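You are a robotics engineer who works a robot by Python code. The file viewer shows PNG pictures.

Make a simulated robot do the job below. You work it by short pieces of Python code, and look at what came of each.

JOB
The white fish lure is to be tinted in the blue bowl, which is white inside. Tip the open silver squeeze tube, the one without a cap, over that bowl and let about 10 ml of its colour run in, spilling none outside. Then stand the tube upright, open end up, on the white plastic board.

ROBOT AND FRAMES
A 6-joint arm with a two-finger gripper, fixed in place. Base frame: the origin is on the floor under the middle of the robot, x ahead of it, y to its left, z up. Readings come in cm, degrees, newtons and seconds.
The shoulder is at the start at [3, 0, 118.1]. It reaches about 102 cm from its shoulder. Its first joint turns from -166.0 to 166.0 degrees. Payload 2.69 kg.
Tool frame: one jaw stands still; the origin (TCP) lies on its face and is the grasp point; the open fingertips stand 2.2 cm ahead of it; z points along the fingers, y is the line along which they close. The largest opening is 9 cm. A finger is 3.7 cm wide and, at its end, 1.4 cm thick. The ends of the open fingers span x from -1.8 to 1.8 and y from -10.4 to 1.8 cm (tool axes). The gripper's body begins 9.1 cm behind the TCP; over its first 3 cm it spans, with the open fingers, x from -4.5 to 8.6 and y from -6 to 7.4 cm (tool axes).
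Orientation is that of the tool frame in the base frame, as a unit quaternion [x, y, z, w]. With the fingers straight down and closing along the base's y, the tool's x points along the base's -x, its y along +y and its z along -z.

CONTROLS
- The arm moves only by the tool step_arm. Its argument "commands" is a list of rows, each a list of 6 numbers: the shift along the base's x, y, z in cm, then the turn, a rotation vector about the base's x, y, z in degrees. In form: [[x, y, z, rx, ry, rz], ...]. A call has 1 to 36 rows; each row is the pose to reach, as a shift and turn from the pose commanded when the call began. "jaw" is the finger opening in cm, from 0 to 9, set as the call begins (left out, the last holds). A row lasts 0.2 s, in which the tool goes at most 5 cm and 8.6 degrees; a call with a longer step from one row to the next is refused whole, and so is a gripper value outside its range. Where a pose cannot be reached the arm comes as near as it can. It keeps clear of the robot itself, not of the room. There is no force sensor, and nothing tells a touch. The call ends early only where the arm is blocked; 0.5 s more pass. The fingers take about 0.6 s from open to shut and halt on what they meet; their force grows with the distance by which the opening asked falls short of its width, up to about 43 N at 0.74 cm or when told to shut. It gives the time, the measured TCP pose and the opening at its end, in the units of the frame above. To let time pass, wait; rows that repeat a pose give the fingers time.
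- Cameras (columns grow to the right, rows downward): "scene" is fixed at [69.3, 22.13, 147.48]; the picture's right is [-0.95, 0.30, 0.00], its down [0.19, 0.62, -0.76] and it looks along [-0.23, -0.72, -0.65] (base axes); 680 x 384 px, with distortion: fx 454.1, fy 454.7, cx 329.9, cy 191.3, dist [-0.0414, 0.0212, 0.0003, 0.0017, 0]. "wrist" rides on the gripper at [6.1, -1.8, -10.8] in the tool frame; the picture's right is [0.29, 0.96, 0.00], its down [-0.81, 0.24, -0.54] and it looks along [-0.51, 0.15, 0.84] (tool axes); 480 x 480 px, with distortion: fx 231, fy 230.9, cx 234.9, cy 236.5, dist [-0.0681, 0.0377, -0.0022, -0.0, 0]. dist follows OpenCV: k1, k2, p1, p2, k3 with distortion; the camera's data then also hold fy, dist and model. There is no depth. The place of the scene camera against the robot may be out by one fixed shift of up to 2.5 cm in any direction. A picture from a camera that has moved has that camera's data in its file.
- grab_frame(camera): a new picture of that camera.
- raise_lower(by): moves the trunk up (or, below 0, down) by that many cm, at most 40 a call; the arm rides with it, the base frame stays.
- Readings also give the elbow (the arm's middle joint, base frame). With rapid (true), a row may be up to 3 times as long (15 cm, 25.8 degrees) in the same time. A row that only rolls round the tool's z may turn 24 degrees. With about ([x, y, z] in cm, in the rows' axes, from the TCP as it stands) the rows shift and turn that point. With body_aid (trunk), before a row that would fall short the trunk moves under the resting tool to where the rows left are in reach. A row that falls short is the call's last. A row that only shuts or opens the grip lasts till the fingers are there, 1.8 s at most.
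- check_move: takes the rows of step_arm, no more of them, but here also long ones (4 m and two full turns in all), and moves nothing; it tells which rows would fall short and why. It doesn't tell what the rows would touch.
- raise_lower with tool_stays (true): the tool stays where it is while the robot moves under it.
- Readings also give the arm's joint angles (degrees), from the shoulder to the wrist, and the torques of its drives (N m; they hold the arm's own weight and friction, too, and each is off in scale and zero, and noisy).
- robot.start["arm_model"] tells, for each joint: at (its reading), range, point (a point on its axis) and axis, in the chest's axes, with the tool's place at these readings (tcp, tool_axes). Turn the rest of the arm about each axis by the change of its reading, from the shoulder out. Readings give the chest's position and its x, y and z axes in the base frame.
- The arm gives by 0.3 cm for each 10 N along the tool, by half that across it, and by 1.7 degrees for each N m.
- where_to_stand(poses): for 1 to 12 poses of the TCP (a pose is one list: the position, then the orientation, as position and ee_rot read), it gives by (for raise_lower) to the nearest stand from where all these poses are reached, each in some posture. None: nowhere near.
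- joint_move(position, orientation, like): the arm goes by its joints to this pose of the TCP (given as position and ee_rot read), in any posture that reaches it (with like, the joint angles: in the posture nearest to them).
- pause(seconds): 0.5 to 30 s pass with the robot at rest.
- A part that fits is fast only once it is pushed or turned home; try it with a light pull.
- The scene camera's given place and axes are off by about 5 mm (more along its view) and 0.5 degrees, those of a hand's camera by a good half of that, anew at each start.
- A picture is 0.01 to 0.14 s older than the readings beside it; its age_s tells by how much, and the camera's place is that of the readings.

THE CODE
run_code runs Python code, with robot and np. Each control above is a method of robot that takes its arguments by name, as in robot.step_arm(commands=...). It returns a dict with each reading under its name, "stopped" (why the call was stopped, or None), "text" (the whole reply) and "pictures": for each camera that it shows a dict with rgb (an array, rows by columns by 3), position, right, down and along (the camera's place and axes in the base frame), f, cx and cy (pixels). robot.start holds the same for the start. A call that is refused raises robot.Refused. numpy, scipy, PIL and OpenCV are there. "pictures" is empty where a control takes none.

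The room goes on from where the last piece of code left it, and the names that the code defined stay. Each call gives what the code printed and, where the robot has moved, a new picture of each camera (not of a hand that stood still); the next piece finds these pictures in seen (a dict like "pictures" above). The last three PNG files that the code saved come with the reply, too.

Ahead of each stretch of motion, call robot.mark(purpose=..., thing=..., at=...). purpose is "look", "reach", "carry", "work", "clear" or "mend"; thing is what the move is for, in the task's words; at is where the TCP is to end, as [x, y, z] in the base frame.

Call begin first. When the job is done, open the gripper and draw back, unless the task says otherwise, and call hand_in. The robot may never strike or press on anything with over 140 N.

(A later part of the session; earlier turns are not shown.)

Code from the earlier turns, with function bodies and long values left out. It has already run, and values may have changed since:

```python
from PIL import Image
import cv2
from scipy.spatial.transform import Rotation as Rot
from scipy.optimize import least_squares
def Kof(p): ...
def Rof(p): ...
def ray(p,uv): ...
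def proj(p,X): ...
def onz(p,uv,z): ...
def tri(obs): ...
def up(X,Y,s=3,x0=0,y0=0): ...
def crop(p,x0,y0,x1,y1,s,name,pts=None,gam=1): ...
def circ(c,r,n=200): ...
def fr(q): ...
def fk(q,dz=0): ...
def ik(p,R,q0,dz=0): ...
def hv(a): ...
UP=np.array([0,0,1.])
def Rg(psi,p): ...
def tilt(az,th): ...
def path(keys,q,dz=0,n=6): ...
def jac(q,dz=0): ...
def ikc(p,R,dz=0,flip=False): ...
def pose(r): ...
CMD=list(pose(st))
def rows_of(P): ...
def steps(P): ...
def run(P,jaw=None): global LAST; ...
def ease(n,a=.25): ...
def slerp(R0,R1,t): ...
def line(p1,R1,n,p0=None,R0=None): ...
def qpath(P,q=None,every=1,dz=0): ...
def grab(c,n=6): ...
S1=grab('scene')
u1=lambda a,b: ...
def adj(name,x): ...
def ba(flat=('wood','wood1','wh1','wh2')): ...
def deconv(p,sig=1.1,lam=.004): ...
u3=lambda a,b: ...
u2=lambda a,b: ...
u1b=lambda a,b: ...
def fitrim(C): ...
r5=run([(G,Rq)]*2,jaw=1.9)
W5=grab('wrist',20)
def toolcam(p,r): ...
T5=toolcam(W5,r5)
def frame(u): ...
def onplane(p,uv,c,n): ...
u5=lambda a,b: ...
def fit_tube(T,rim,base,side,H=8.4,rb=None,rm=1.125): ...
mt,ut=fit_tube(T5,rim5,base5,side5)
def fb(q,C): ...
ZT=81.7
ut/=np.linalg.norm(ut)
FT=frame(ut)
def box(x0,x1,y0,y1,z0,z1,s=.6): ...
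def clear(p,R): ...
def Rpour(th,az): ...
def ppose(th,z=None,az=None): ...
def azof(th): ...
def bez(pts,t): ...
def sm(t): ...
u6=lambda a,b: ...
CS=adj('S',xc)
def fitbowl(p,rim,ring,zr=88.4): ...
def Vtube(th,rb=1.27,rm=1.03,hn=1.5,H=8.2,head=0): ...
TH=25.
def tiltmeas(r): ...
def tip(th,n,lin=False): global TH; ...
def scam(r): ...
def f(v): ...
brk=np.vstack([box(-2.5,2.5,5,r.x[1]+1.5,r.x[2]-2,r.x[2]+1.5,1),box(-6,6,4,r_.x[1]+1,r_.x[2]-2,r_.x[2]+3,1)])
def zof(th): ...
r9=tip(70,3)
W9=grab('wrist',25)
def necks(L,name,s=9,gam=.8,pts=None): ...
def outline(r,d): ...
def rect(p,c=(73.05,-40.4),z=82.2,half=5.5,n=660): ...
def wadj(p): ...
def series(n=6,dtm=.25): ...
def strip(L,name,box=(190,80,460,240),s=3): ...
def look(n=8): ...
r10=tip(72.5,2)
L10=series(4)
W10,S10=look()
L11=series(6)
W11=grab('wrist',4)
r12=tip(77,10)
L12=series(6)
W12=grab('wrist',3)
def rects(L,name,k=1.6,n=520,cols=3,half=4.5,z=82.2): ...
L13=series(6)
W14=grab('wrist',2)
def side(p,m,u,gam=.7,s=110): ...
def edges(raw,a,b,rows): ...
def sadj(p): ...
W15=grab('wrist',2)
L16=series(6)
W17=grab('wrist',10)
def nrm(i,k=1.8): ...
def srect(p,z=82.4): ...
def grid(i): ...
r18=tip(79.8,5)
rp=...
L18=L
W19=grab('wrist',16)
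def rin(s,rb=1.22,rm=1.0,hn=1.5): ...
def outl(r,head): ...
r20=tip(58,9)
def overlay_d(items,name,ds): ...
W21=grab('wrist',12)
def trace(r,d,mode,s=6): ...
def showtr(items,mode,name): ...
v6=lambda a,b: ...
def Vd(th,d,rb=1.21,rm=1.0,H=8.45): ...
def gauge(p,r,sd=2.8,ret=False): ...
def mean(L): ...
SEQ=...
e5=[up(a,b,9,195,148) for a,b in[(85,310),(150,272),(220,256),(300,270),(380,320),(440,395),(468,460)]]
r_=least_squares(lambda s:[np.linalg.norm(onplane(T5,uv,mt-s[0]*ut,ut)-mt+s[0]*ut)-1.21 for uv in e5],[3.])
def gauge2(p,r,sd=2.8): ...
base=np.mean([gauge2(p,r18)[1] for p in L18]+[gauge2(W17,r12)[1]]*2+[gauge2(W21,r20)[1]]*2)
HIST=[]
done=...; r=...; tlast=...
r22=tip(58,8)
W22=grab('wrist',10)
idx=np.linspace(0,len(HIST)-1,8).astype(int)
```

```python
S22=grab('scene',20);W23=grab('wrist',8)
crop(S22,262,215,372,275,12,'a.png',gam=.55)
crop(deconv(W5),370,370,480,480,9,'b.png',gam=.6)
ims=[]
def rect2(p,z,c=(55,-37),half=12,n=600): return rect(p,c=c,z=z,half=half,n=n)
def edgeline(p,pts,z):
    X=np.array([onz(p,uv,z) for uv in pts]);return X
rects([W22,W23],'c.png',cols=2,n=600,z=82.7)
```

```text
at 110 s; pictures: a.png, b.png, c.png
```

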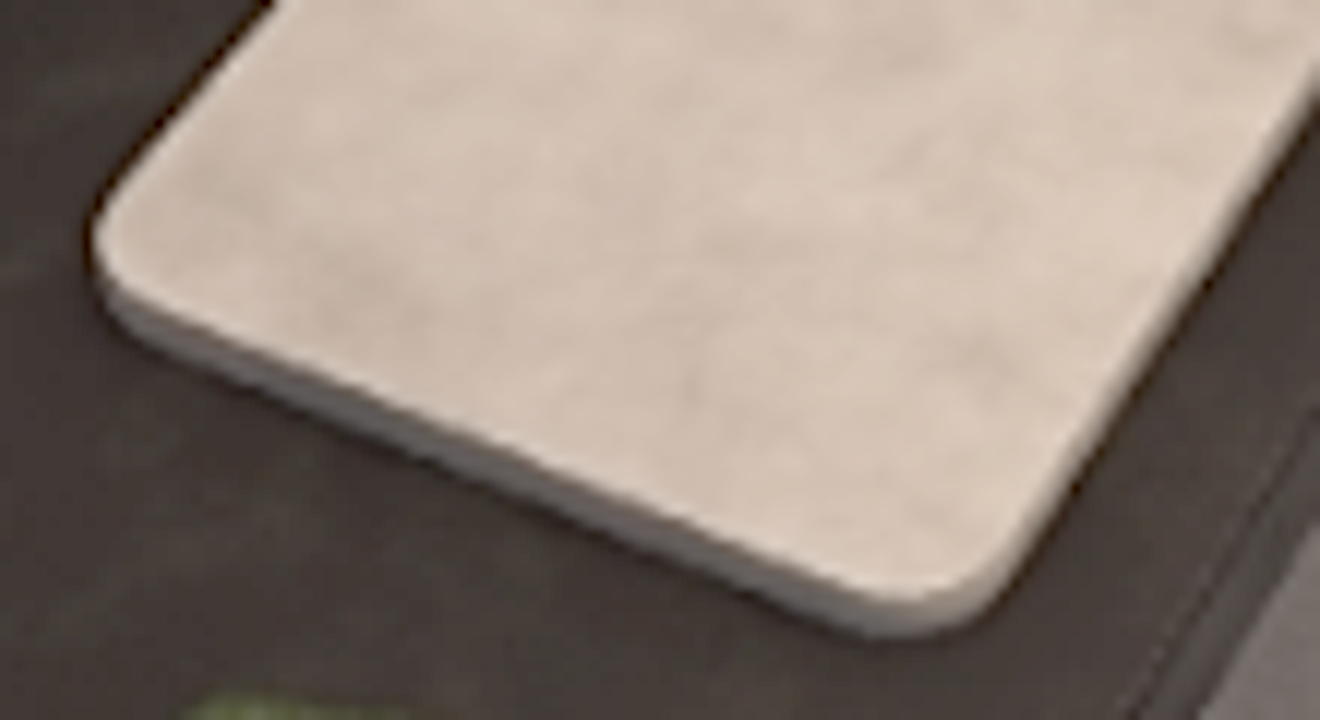

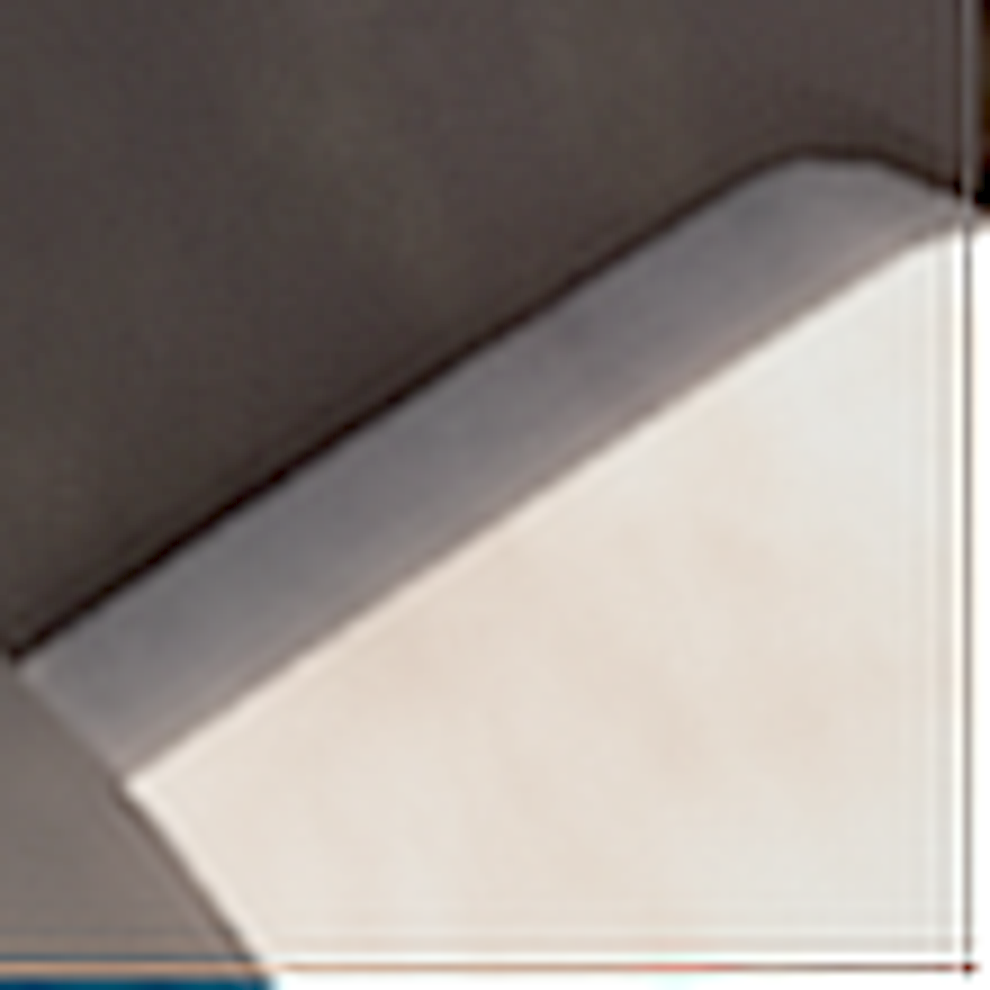

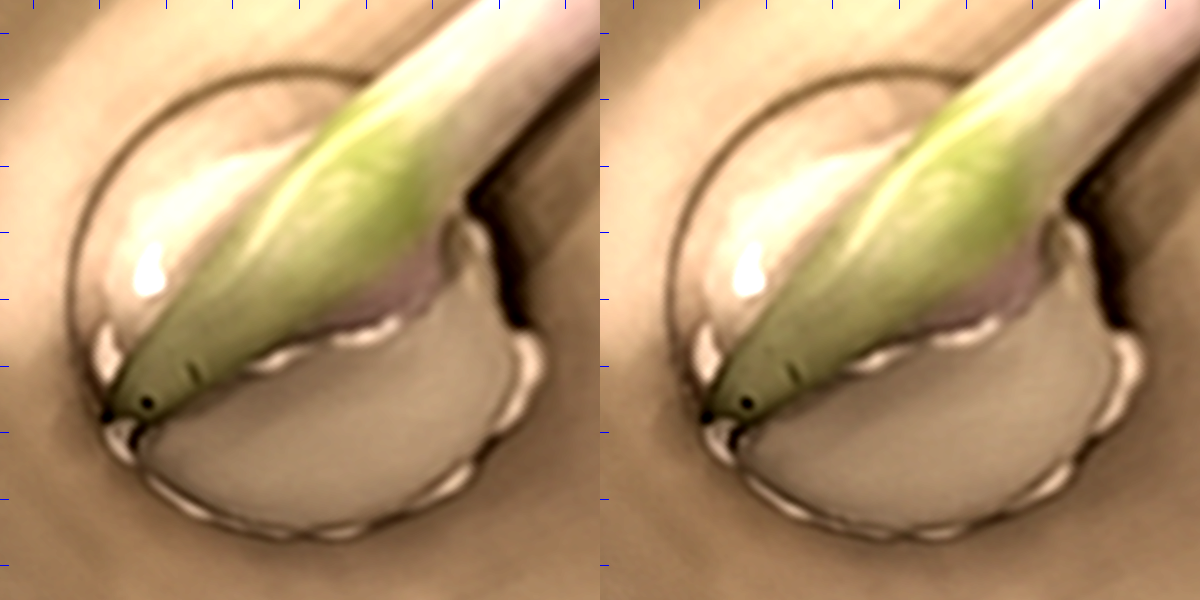

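```python
def thick(p,bot,top):
    B=np.array([onz(p,uv,ZT) for uv in bot]);d=B[1]-B[0];n=np.cross(d,UP);n/=np.linalg.norm(n)
    return B,[round(onplane(p,uv,B[0],n)[2]-ZT,2) for uv in top]
print(thick(CS,[up(200,368,12,262,215),up(800,618,12,262,215)],[up(200,318,12,262,215),up(500,445,12,262,215),up(800,570,12,262,215)]))
print(thick(wadj(W5),[up(50,640,9,370,370),up(740,180,9,370,370)],[up(150,765,9,370,370),up(500,520,9,370,370),up(880,268,9,370,370)]))
for k,a in {'c':(990,655),'b1':(975,505),'b2':(1172,570),'b3':(1020,803),'b4':(805,708)}.items(): print(k,onz(CS,up(*a),82.7))
def upright(psi): return Rot.from_euler('z',psi,degrees=True).as_matrix()@FT.T
pm5,Rm5=pose(r5);foot=mt-8.4*ut;zfoot=(pm5+Rm5@foot)[2];print(zfoot)
Rp=upright(3);PL=np.array([51.5,-38.5])
pP=np.r_[PL,zfoot+1.0]-Rp@foot
Pa=[ppose(58*(1-t)) for t in ease(16)]
q=qpath(Pa,every=3);print(steps(Pa),np.array([clear(*x) for x in Pa]).min(0))
p0,R0=Pa[-1]
Pb=[(bez([p0,np.r_[p0[:2]*.5+pP[:2]*.5,p0[2]+.5],np.r_[pP[:2],p0[2]-1],pP+[0,0,1.2]],t),slerp(R0,Rp,t)) for t in ease(16,.3)]
q=qpath(Pb,q,every=3);print(np.array([clear(*x) for x in Pb]).min(0))
for pp,R in Pb[::3]+Pb[-1:]:
    X=brk@R.T+pp;print(np.hypot(X[:,0]-50.2,X[:,1]+65.5).min().round(1),end=' ')
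```

```text
(array([[ 60.78, -36.48,  81.7 ],
       [ 53.09, -28.61,  81.7 ]]), [np.float64(1.24), np.float64(1.17), np.float64(1.14)])
(array([[ 55.66, -31.55,  81.7 ],
       [ 61.14, -37.08,  81.7 ]]), [np.float64(1.05), np.float64(1.05), np.float64(1.06)])
c [ 49.31 -39.64  82.7 ]
b1 [ 45.45 -55.63  82.7 ]
b2 [ 34.09 -44.    82.7 ]
b3 [ 51.44 -26.9   82.7 ]
b4 [ 62.26 -38.61  82.7 ]
81.56650723752209
0 [ 73.3  -37.26  91.45] [ 36.  63.  72.  71.  30. 164.] 0.0
3 [ 72.43 -37.65  92.04] [ 36.  62.  71.  57.  30. 163.] 0.0
6 [ 71.36 -38.63  92.99] [ 36.  61.  69.  47.  33. 150.] 0.0
9 [ 70.95 -39.96  93.77] [ 37.  61.  70.  48.  32. 127.] 0.0
12 [ 71.24 -41.2   94.23] [39. 61. 71. 59. 30. 97.] 0.0
15 [ 71.59 -41.77  94.57] [39. 61. 72. 67. 31. 80.] 0.0
(np.float64(0.6047460550249115), np.float64(7.862337191160341)) [1.46 2.51 5.7  7.82]
0 [ 71.18 -41.73  94.59] [40. 61. 73. 68. 31. 79.] 0.0
3 [ 66.06 -41.26  94.63] [42. 56. 84. 77. 30. 67.] 0.0
6 [ 59.43 -40.65  93.96] [46. 51. 96. 88. 31. 51.] 0.0
9 [ 54.26 -40.17  92.26] [ 50.  50. 104.  95.  33.  39.] 0.0
12 [ 51.48 -39.92  89.46] [ 52.  52. 107. 101.  34.  31.] 0.0
15 [ 51.14 -39.89  87.73] [ 52.  54. 106. 103.  35.  28.] 0.0
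[ 2.14  3.02 10.44  6.64]
15.1 14.0 14.9 16.1 17.4 17.6 17.6
at 110 s; pictures: none, as the robot has not moved
```

```python
robot.mark(purpose='carry',thing='open silver squeeze tube',at=[float(x) for x in np.r_[50.5,-39,zfoot+1.1]-Rp@foot])
r24=tip(0,16)
W24=grab('wrist',8);S24=grab('scene',6)
crop(deconv(W24,lam=.01),160,120,340,280,7,'a.png',gam=.7)
crop(S24,140,140,300,280,8,'b.png',gam=.7)
```

```text
t 114.0 stopped None pos [ 71.52 -41.64  94.77] err [-0.07  0.13  0.2 ] [ 0.23 -0.03 -0.12] grip 2.25 q [39.4, 60.0, 0.0, 73.0, 68.0, 30.9, 79.5]
tilt 0.23 lip [ 72.5  -41.07  99.21]
at 115 s; pictures: scene, wrist, a.png, b.png
```

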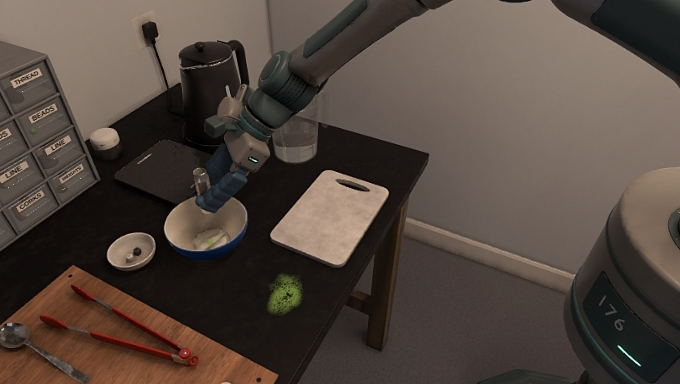

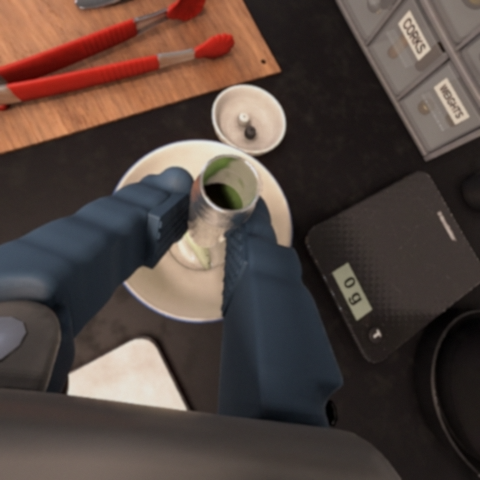

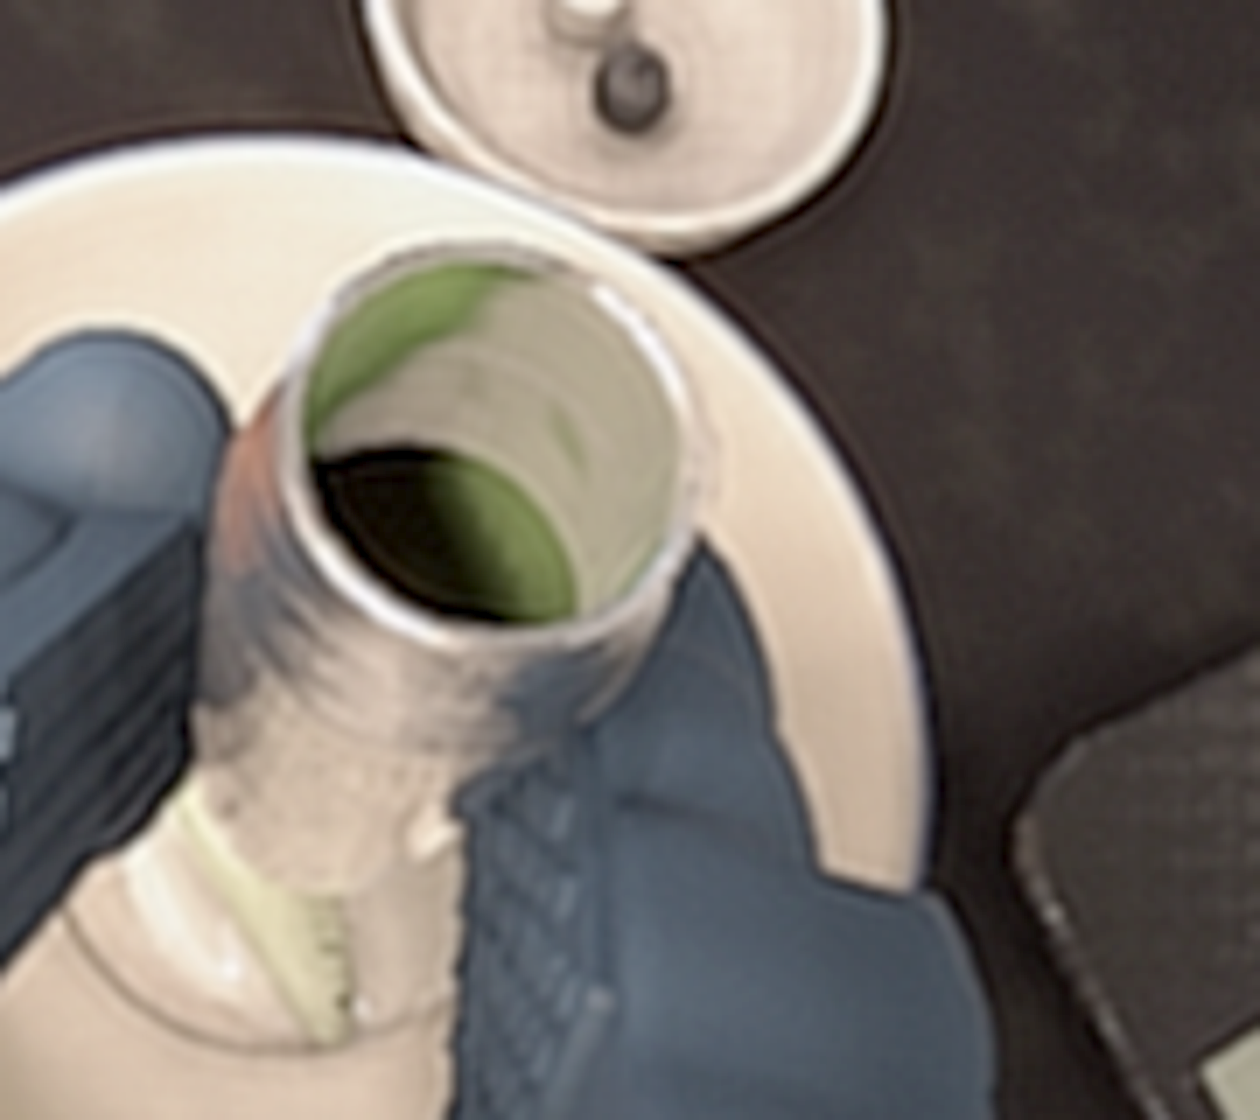

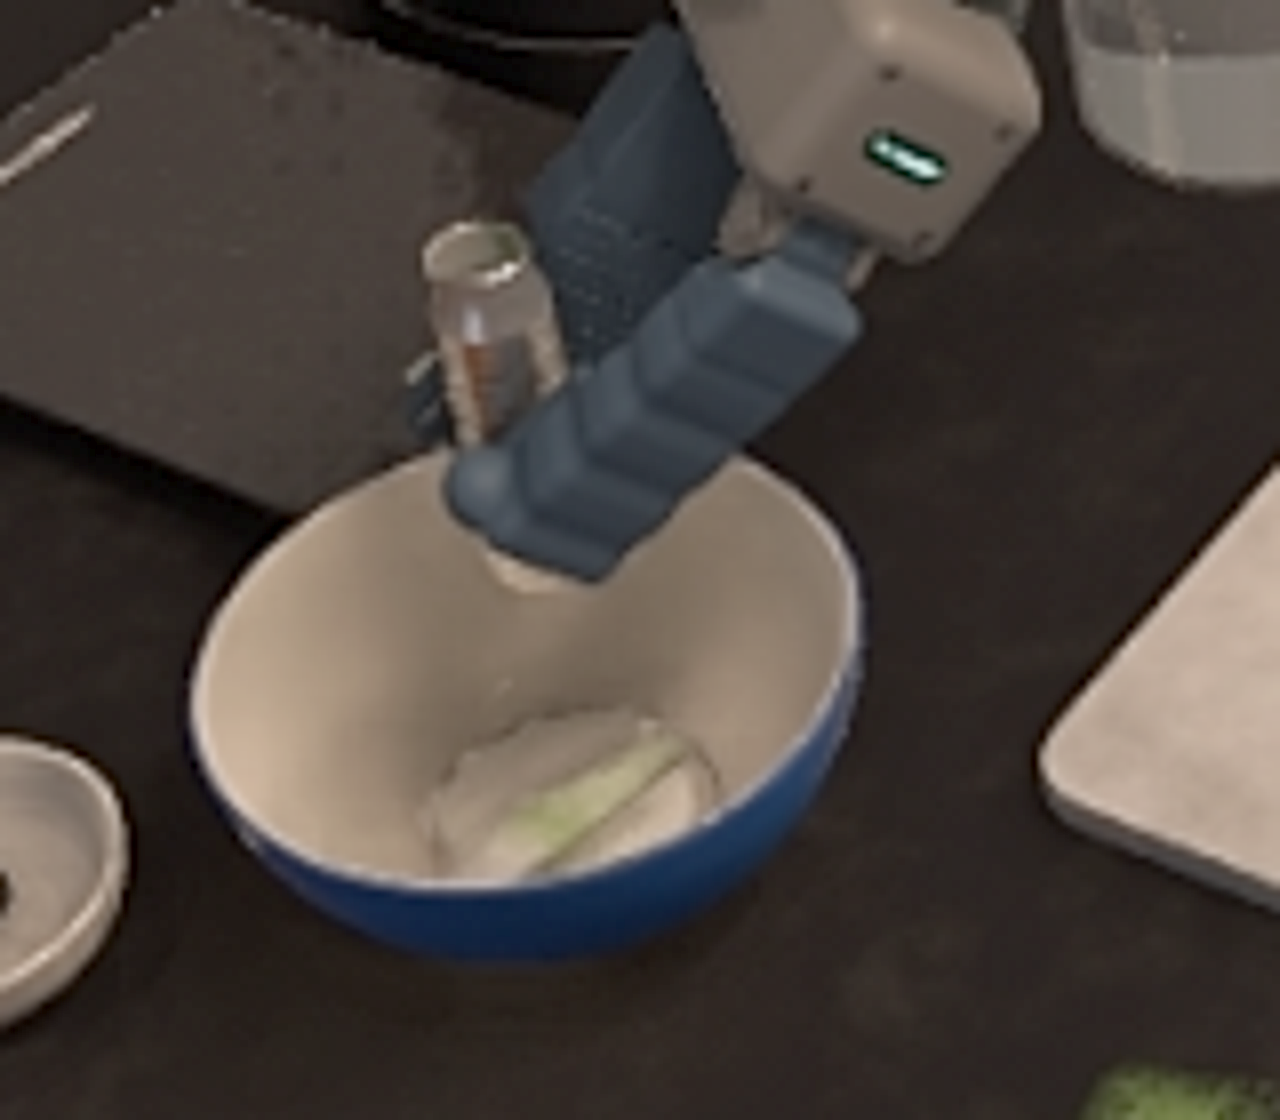

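```python
pP=np.r_[50.5,-39,zfoot+1.1]-Rp@foot
p0,R0=CMD[0].copy(),CMD[1].copy();pe=pP+[0,0,.1]
Pb=[(bez([p0,np.r_[p0[:2]*.5+pP[:2]*.5,p0[2]+.8],np.r_[pP[:2],p0[2]-.5],pe],t),slerp(R0,Rp,t)) for t in ease(20,.35)]
cl=np.array([clear(*x) for x in Pb]).min(0);print(steps(Pb),cl);assert cl.min()>1.8
r25=run(Pb)
pm,Rm=pose(r25);print('foot',pm+Rm@foot,'target',zfoot+1.1,'axis',Rm@ut,r25['joint torques'])
W25=grab('wrist',8);S25=grab('scene',8)
crop(deconv(W25,lam=.01),150,130,300,280,8,'a.png',gam=1)
crop(S25,285,165,375,255,12,'b.png',gam=.8)
```

```text
(np.float64(1.9949381931979413), np.float64(0.134114925496101)) [ 2.37  3.16 10.38  6.46]
t 122.9 stopped None pos [ 50.04 -40.36  86.88] err [-0.1   0.03  0.15] [0.39 0.26 0.21] grip 2.25 q [53.2, 54.1, 0.0, 107.0, 102.7, 35.5, 26.9]
foot [ 50.37 -38.95  82.92] target 82.66650723752208 axis [ 0.   -0.01  1.  ] [1.13, -21.27, -0.67, -5.58, 0.47, 1.28, 0.1]
at 124 s; pictures: scene, wrist, a.png, b.png
```

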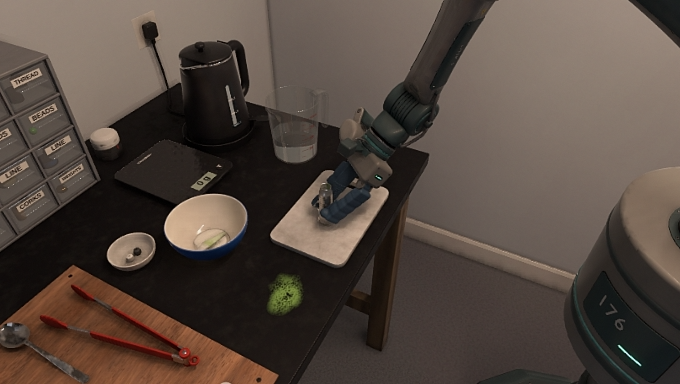

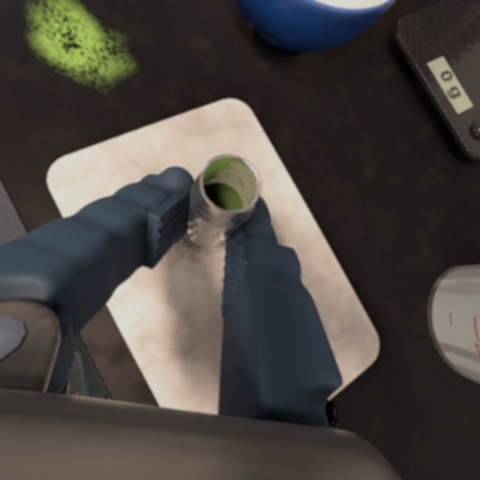

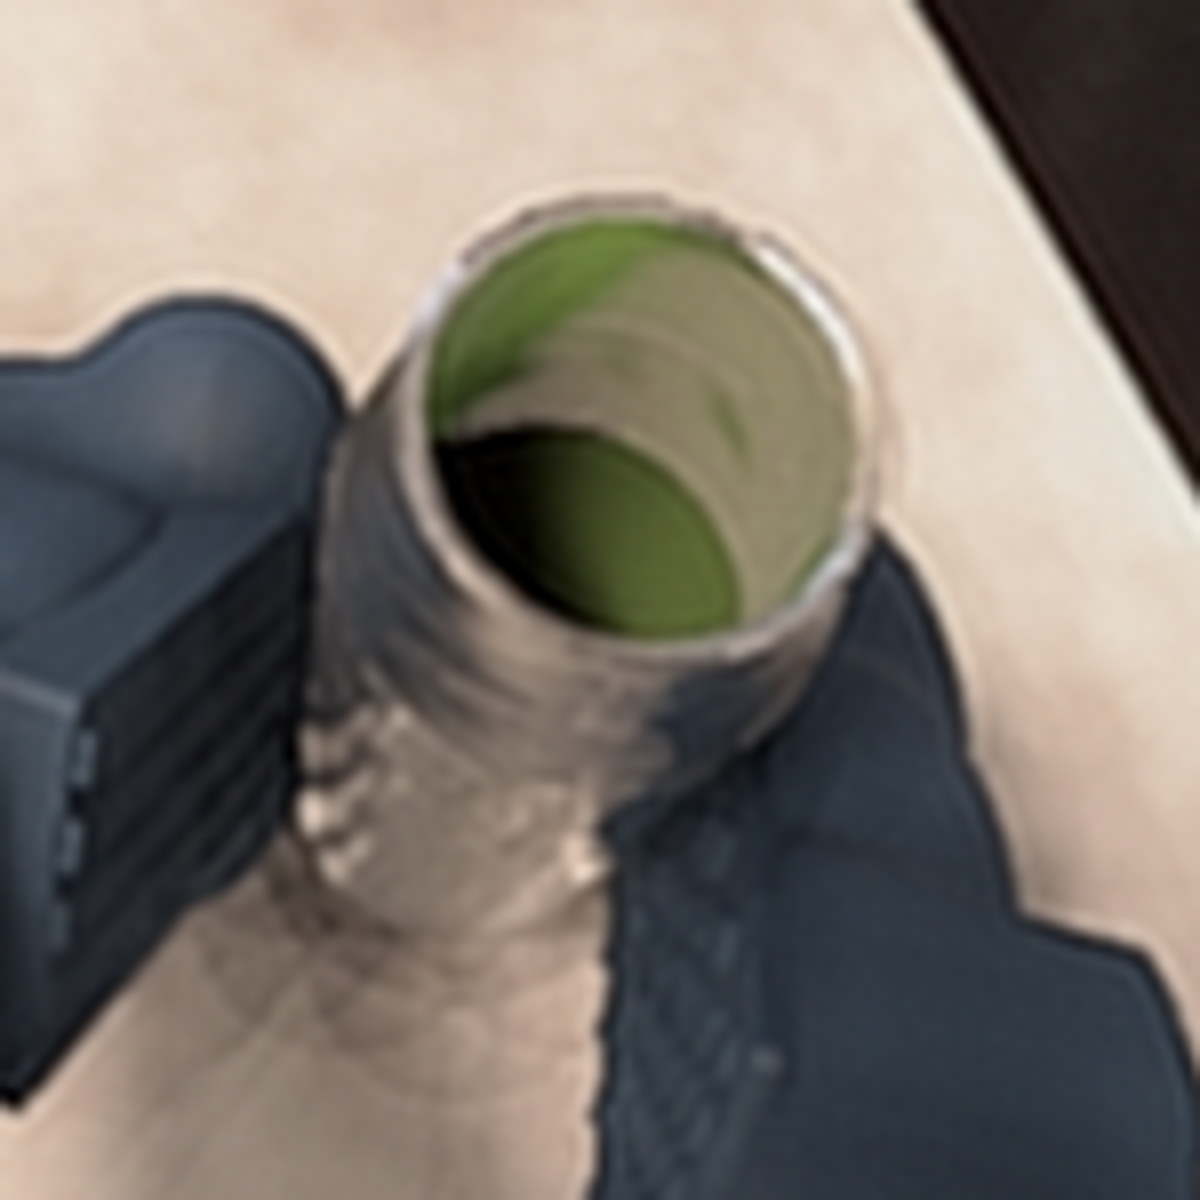

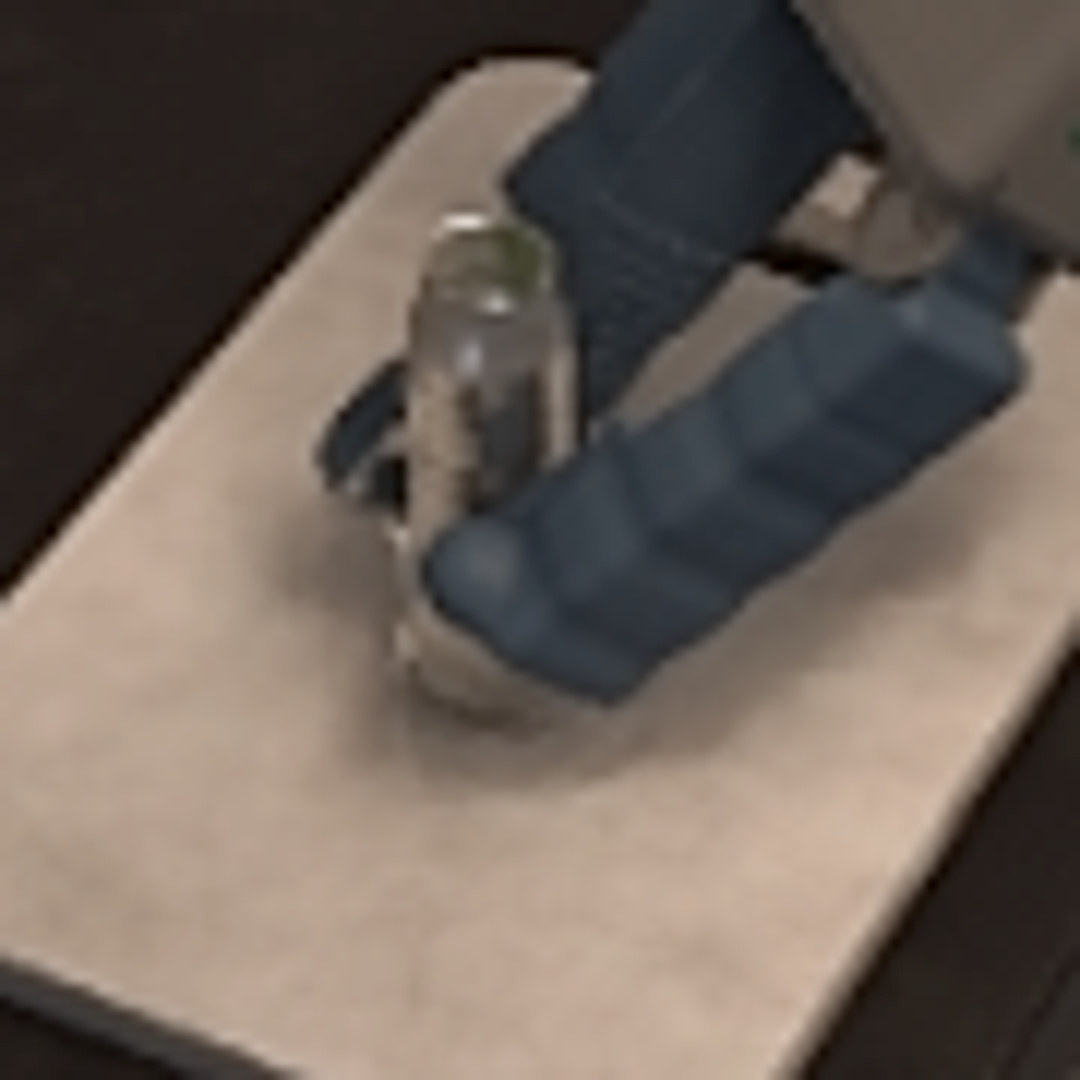

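```python
print([robot.grab_frame(camera='scene')['text']][:0])
r26=run(line(CMD[0]-[0,0,.35],Rp,2))
pm,Rm=pose(r26);print('foot',pm+Rm@foot,'axis',Rm@ut,r26['joint torques'])
W26=grab('wrist',8);S26=grab('scene',16)
crop(deconv(W26,lam=.01),150,130,300,280,8,'a.png',gam=1)
crop(S26,300,175,350,235,18,'b.png',gam=.8)
```

```text
[]
t 128.6 stopped None pos [ 50.1  -40.31  86.66] err [-0.04  0.08  0.28] [0.39 0.26 0.21] grip 2.25 q [53.1, 54.5, 0.0, 106.9, 103.2, 35.6, 26.3]
foot [ 50.43 -38.9   82.7 ] axis [ 0.   -0.01  1.  ] [-0.75, -20.07, -0.76, -5.34, 0.23, 0.91, 0.16]
at 130 s; pictures: scene, wrist, a.png, b.png
```

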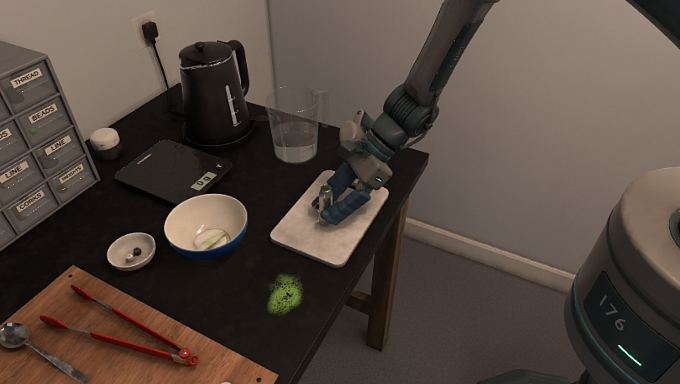

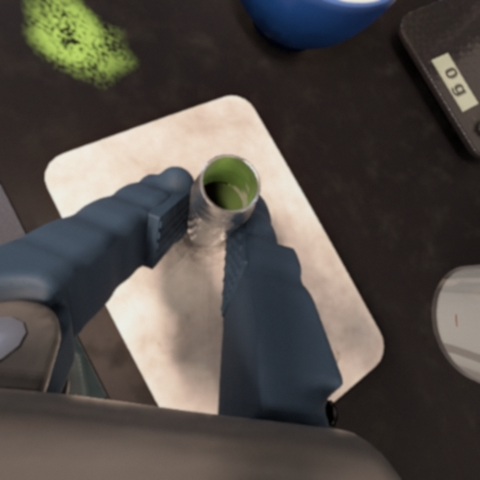

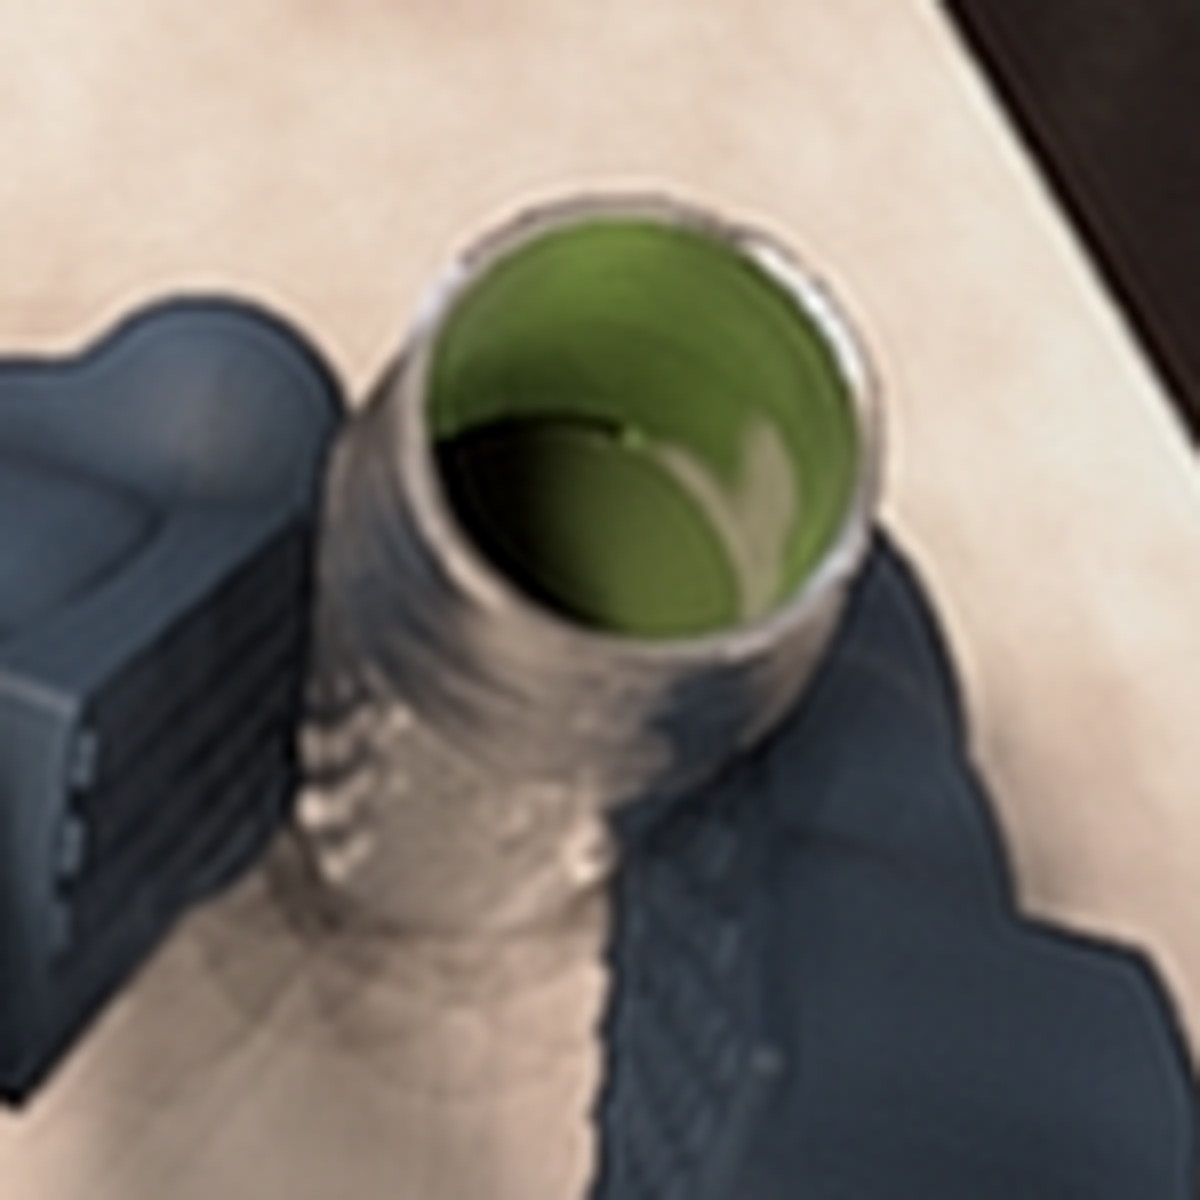

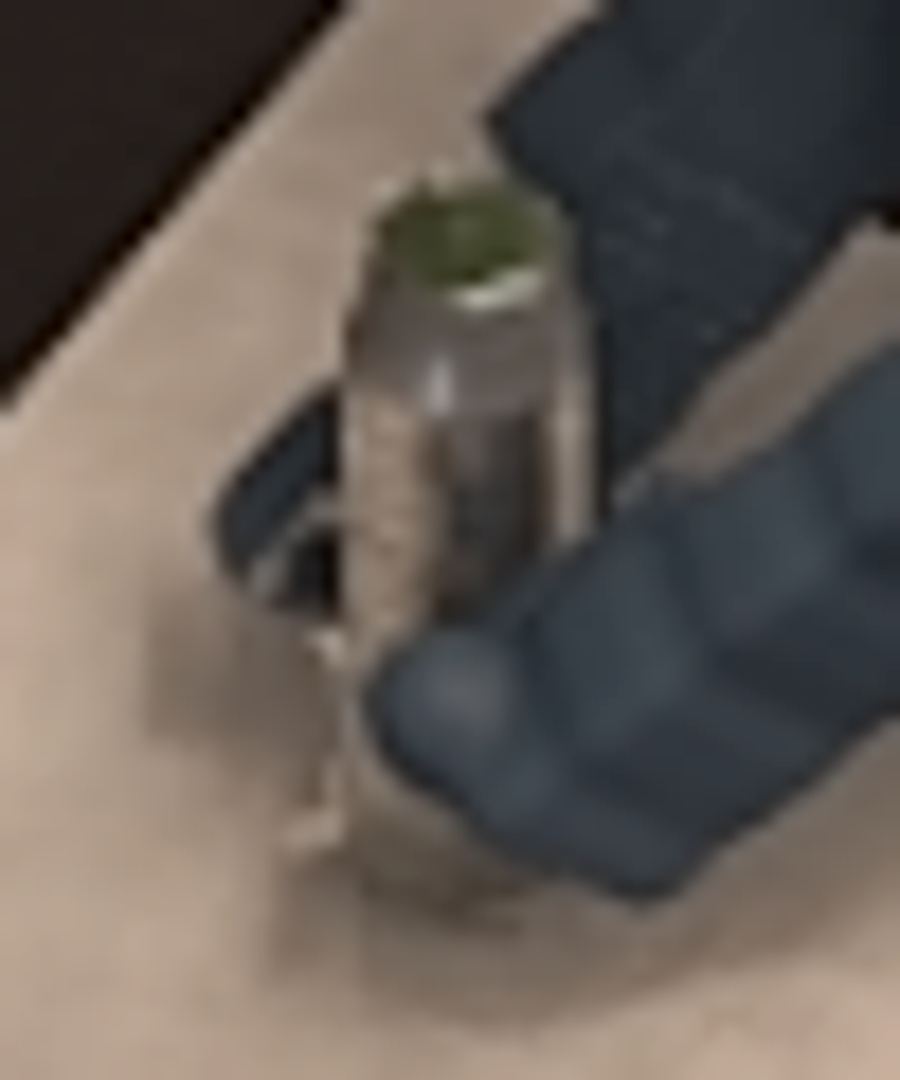

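```python
p0=CMD[0].copy()-[0,0,.05];yv=Rp[:,1]*[1,1,0];fw=hv(3)
pe=p0+1.3*yv-10*fw+[0,0,15]
P=[(p0,Rp)]*3+[(p0+.35*yv,Rp),(p0+.9*yv,Rp)]
a0=p0+1.2*yv
P+=[(bez([a0,a0-3*fw+[0,0,5],pe],t),Rp) for t in ease(10)]
print(steps(P));qpath(P,every=4)
robot.mark(purpose='clear',thing='open silver squeeze tube',at=[float(x) for x in pe])
r27=run(P,jaw=5.5)
W27=grab('wrist',8);S27=grab('scene',12)
crop(deconv(W27,lam=.01),120,60,330,270,6,'a.png',gam=1)
crop(S27,150,160,400,290,6,'b.png',gam=.7)
```

```text
(np.float64(2.657709007069895), np.float64(2.0450506335683668e-15))
0 [ 50.14 -40.39  86.33] [ 53.  56. 106. 104.  36.  26.] 0.0
4 [ 50.19 -41.29  86.33] [ 54.  56. 105. 102.  36.  27.] 0.0
8 [ 47.36 -41.75  90.85] [ 57.  49. 109.  96.  36.  31.] 0.0
12 [ 42.01 -42.09  98.76] [ 62.  38. 115.  84.  38.  40.] 0.0
14 [ 40.23 -42.21 101.33] [ 64.  34. 117.  80.  40.  43.] 0.0
t 133.9 stopped None pos [ 40.26 -42.09 101.62] err [0.03 0.12 0.29] [0.39 0.26 0.21] grip 5.51 q [63.9, 33.4, 0.0, 117.0, 78.8, 39.7, 44.5]
at 135 s; pictures: scene, wrist, a.png, b.png
```

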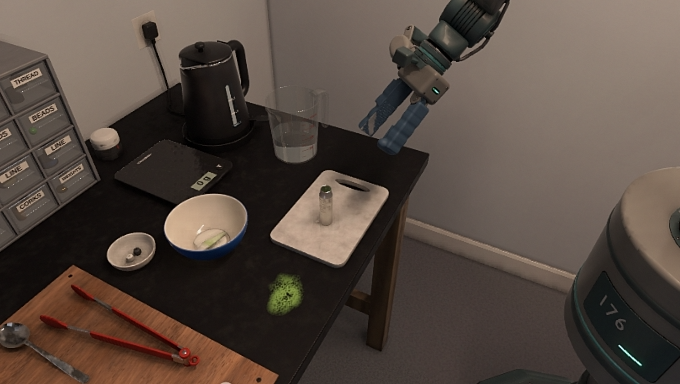

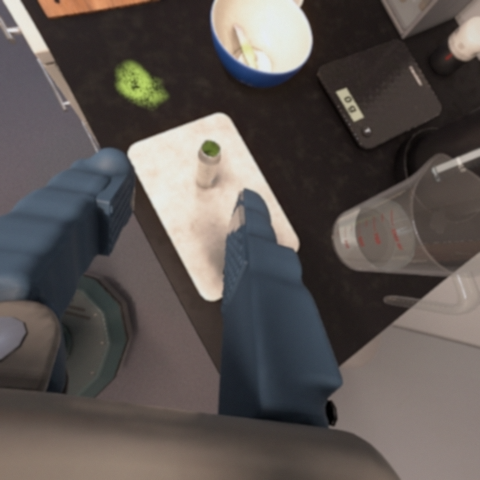

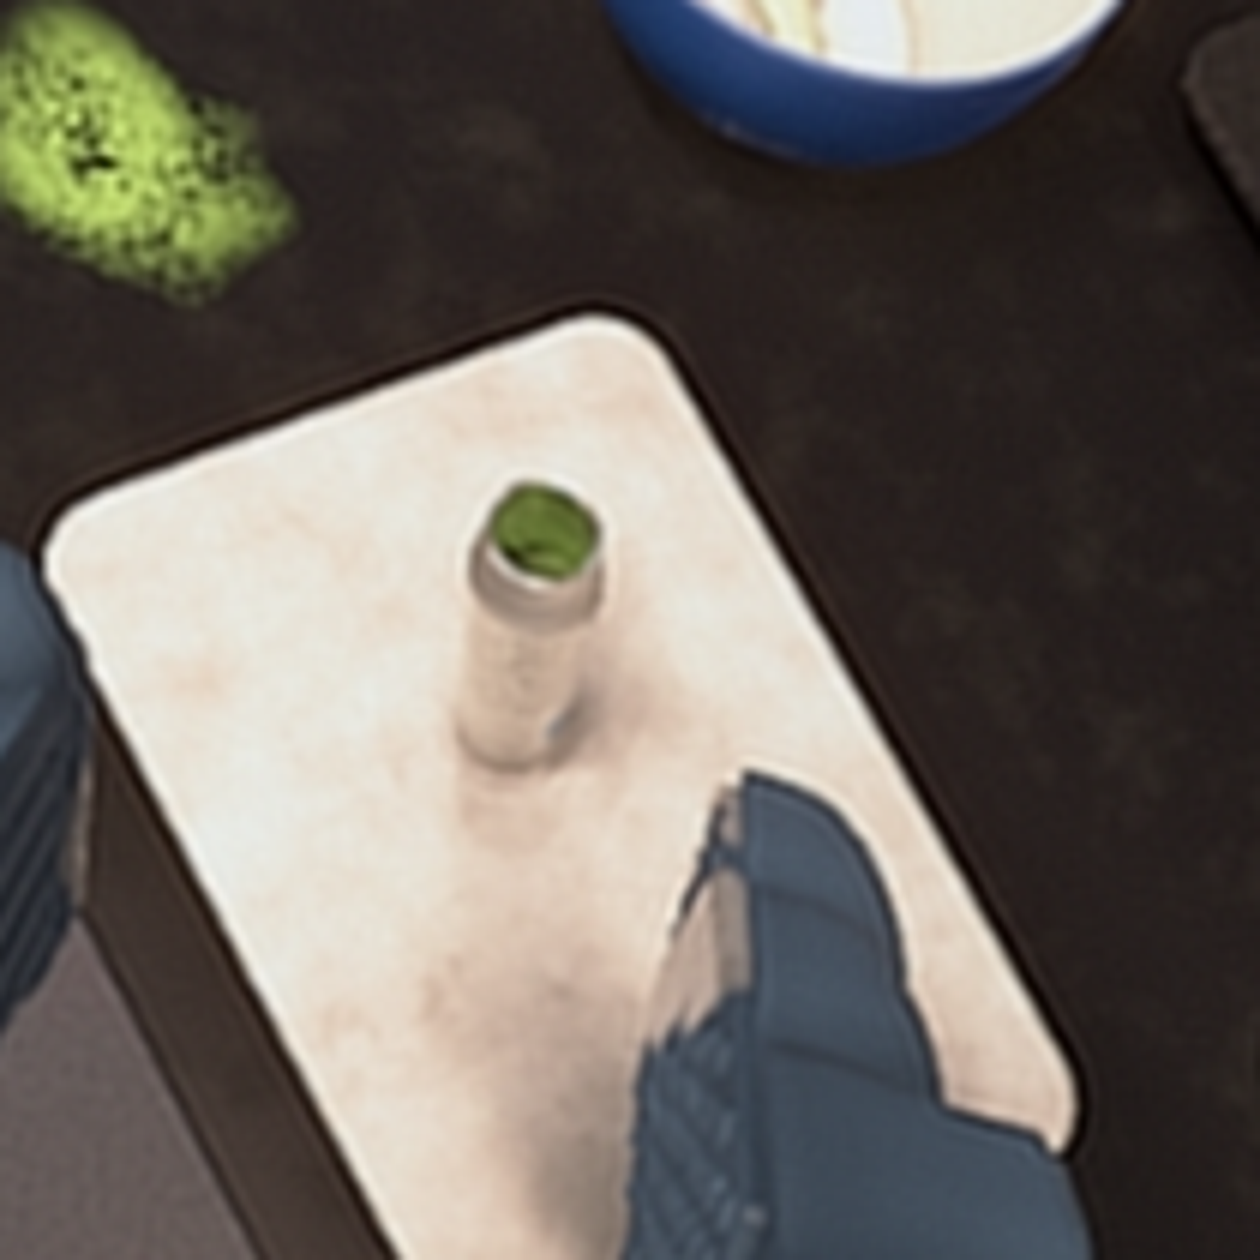

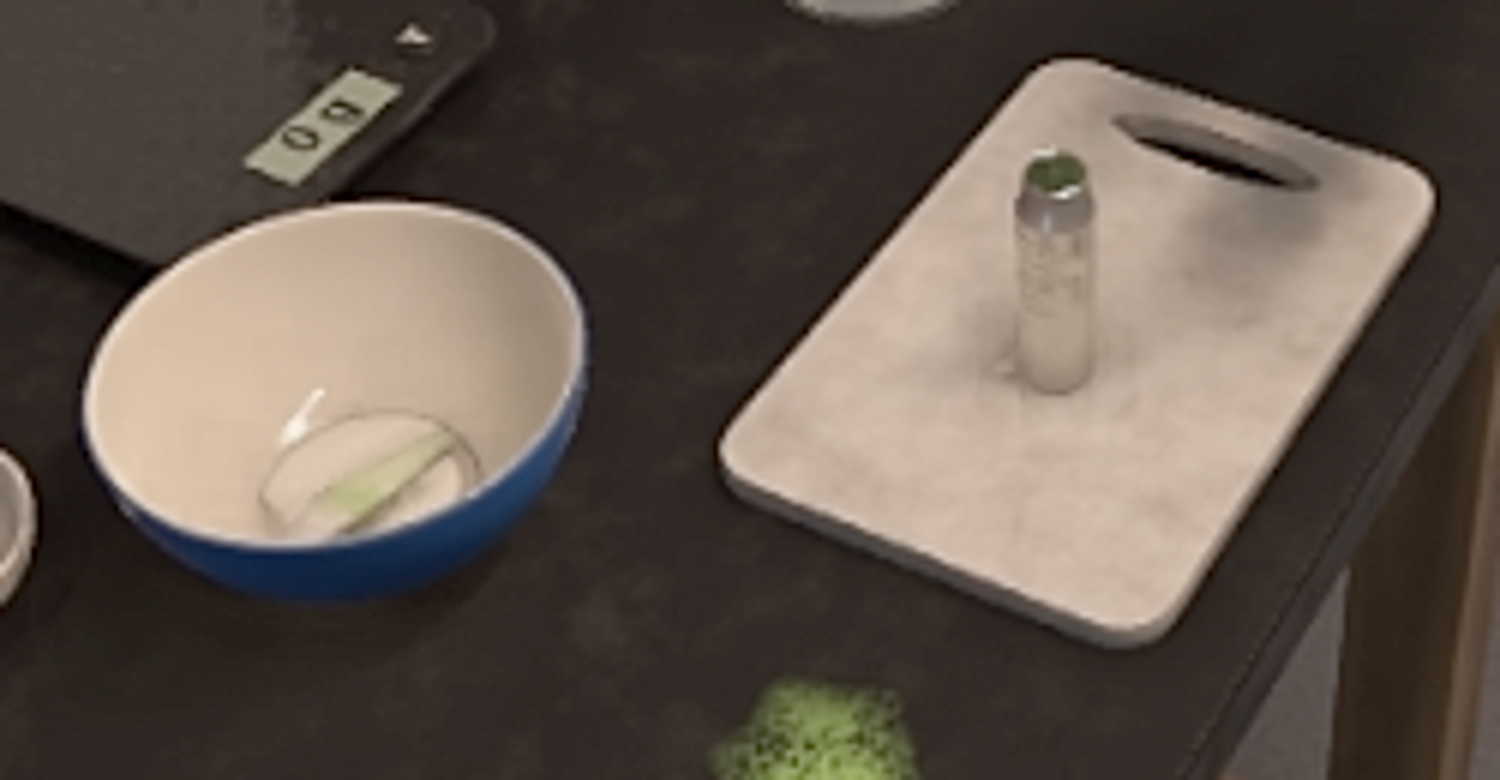

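```python
S28=grab('scene',16)
A=S28['rgbf'];B=S1['rgbf'];B=B*np.median(A[:,:250])/np.median(B[:,:250])
df=np.clip(np.abs(A-B).max(2)*8,0,255).astype(np.uint8)
Image.fromarray(df[:,:450]).resize((1350,1152),Image.BICUBIC).save('a.png')
crop(S28,300,175,350,235,18,'b.png',gam=1)
```

```text
at 140 s; pictures: a.png, b.png
```

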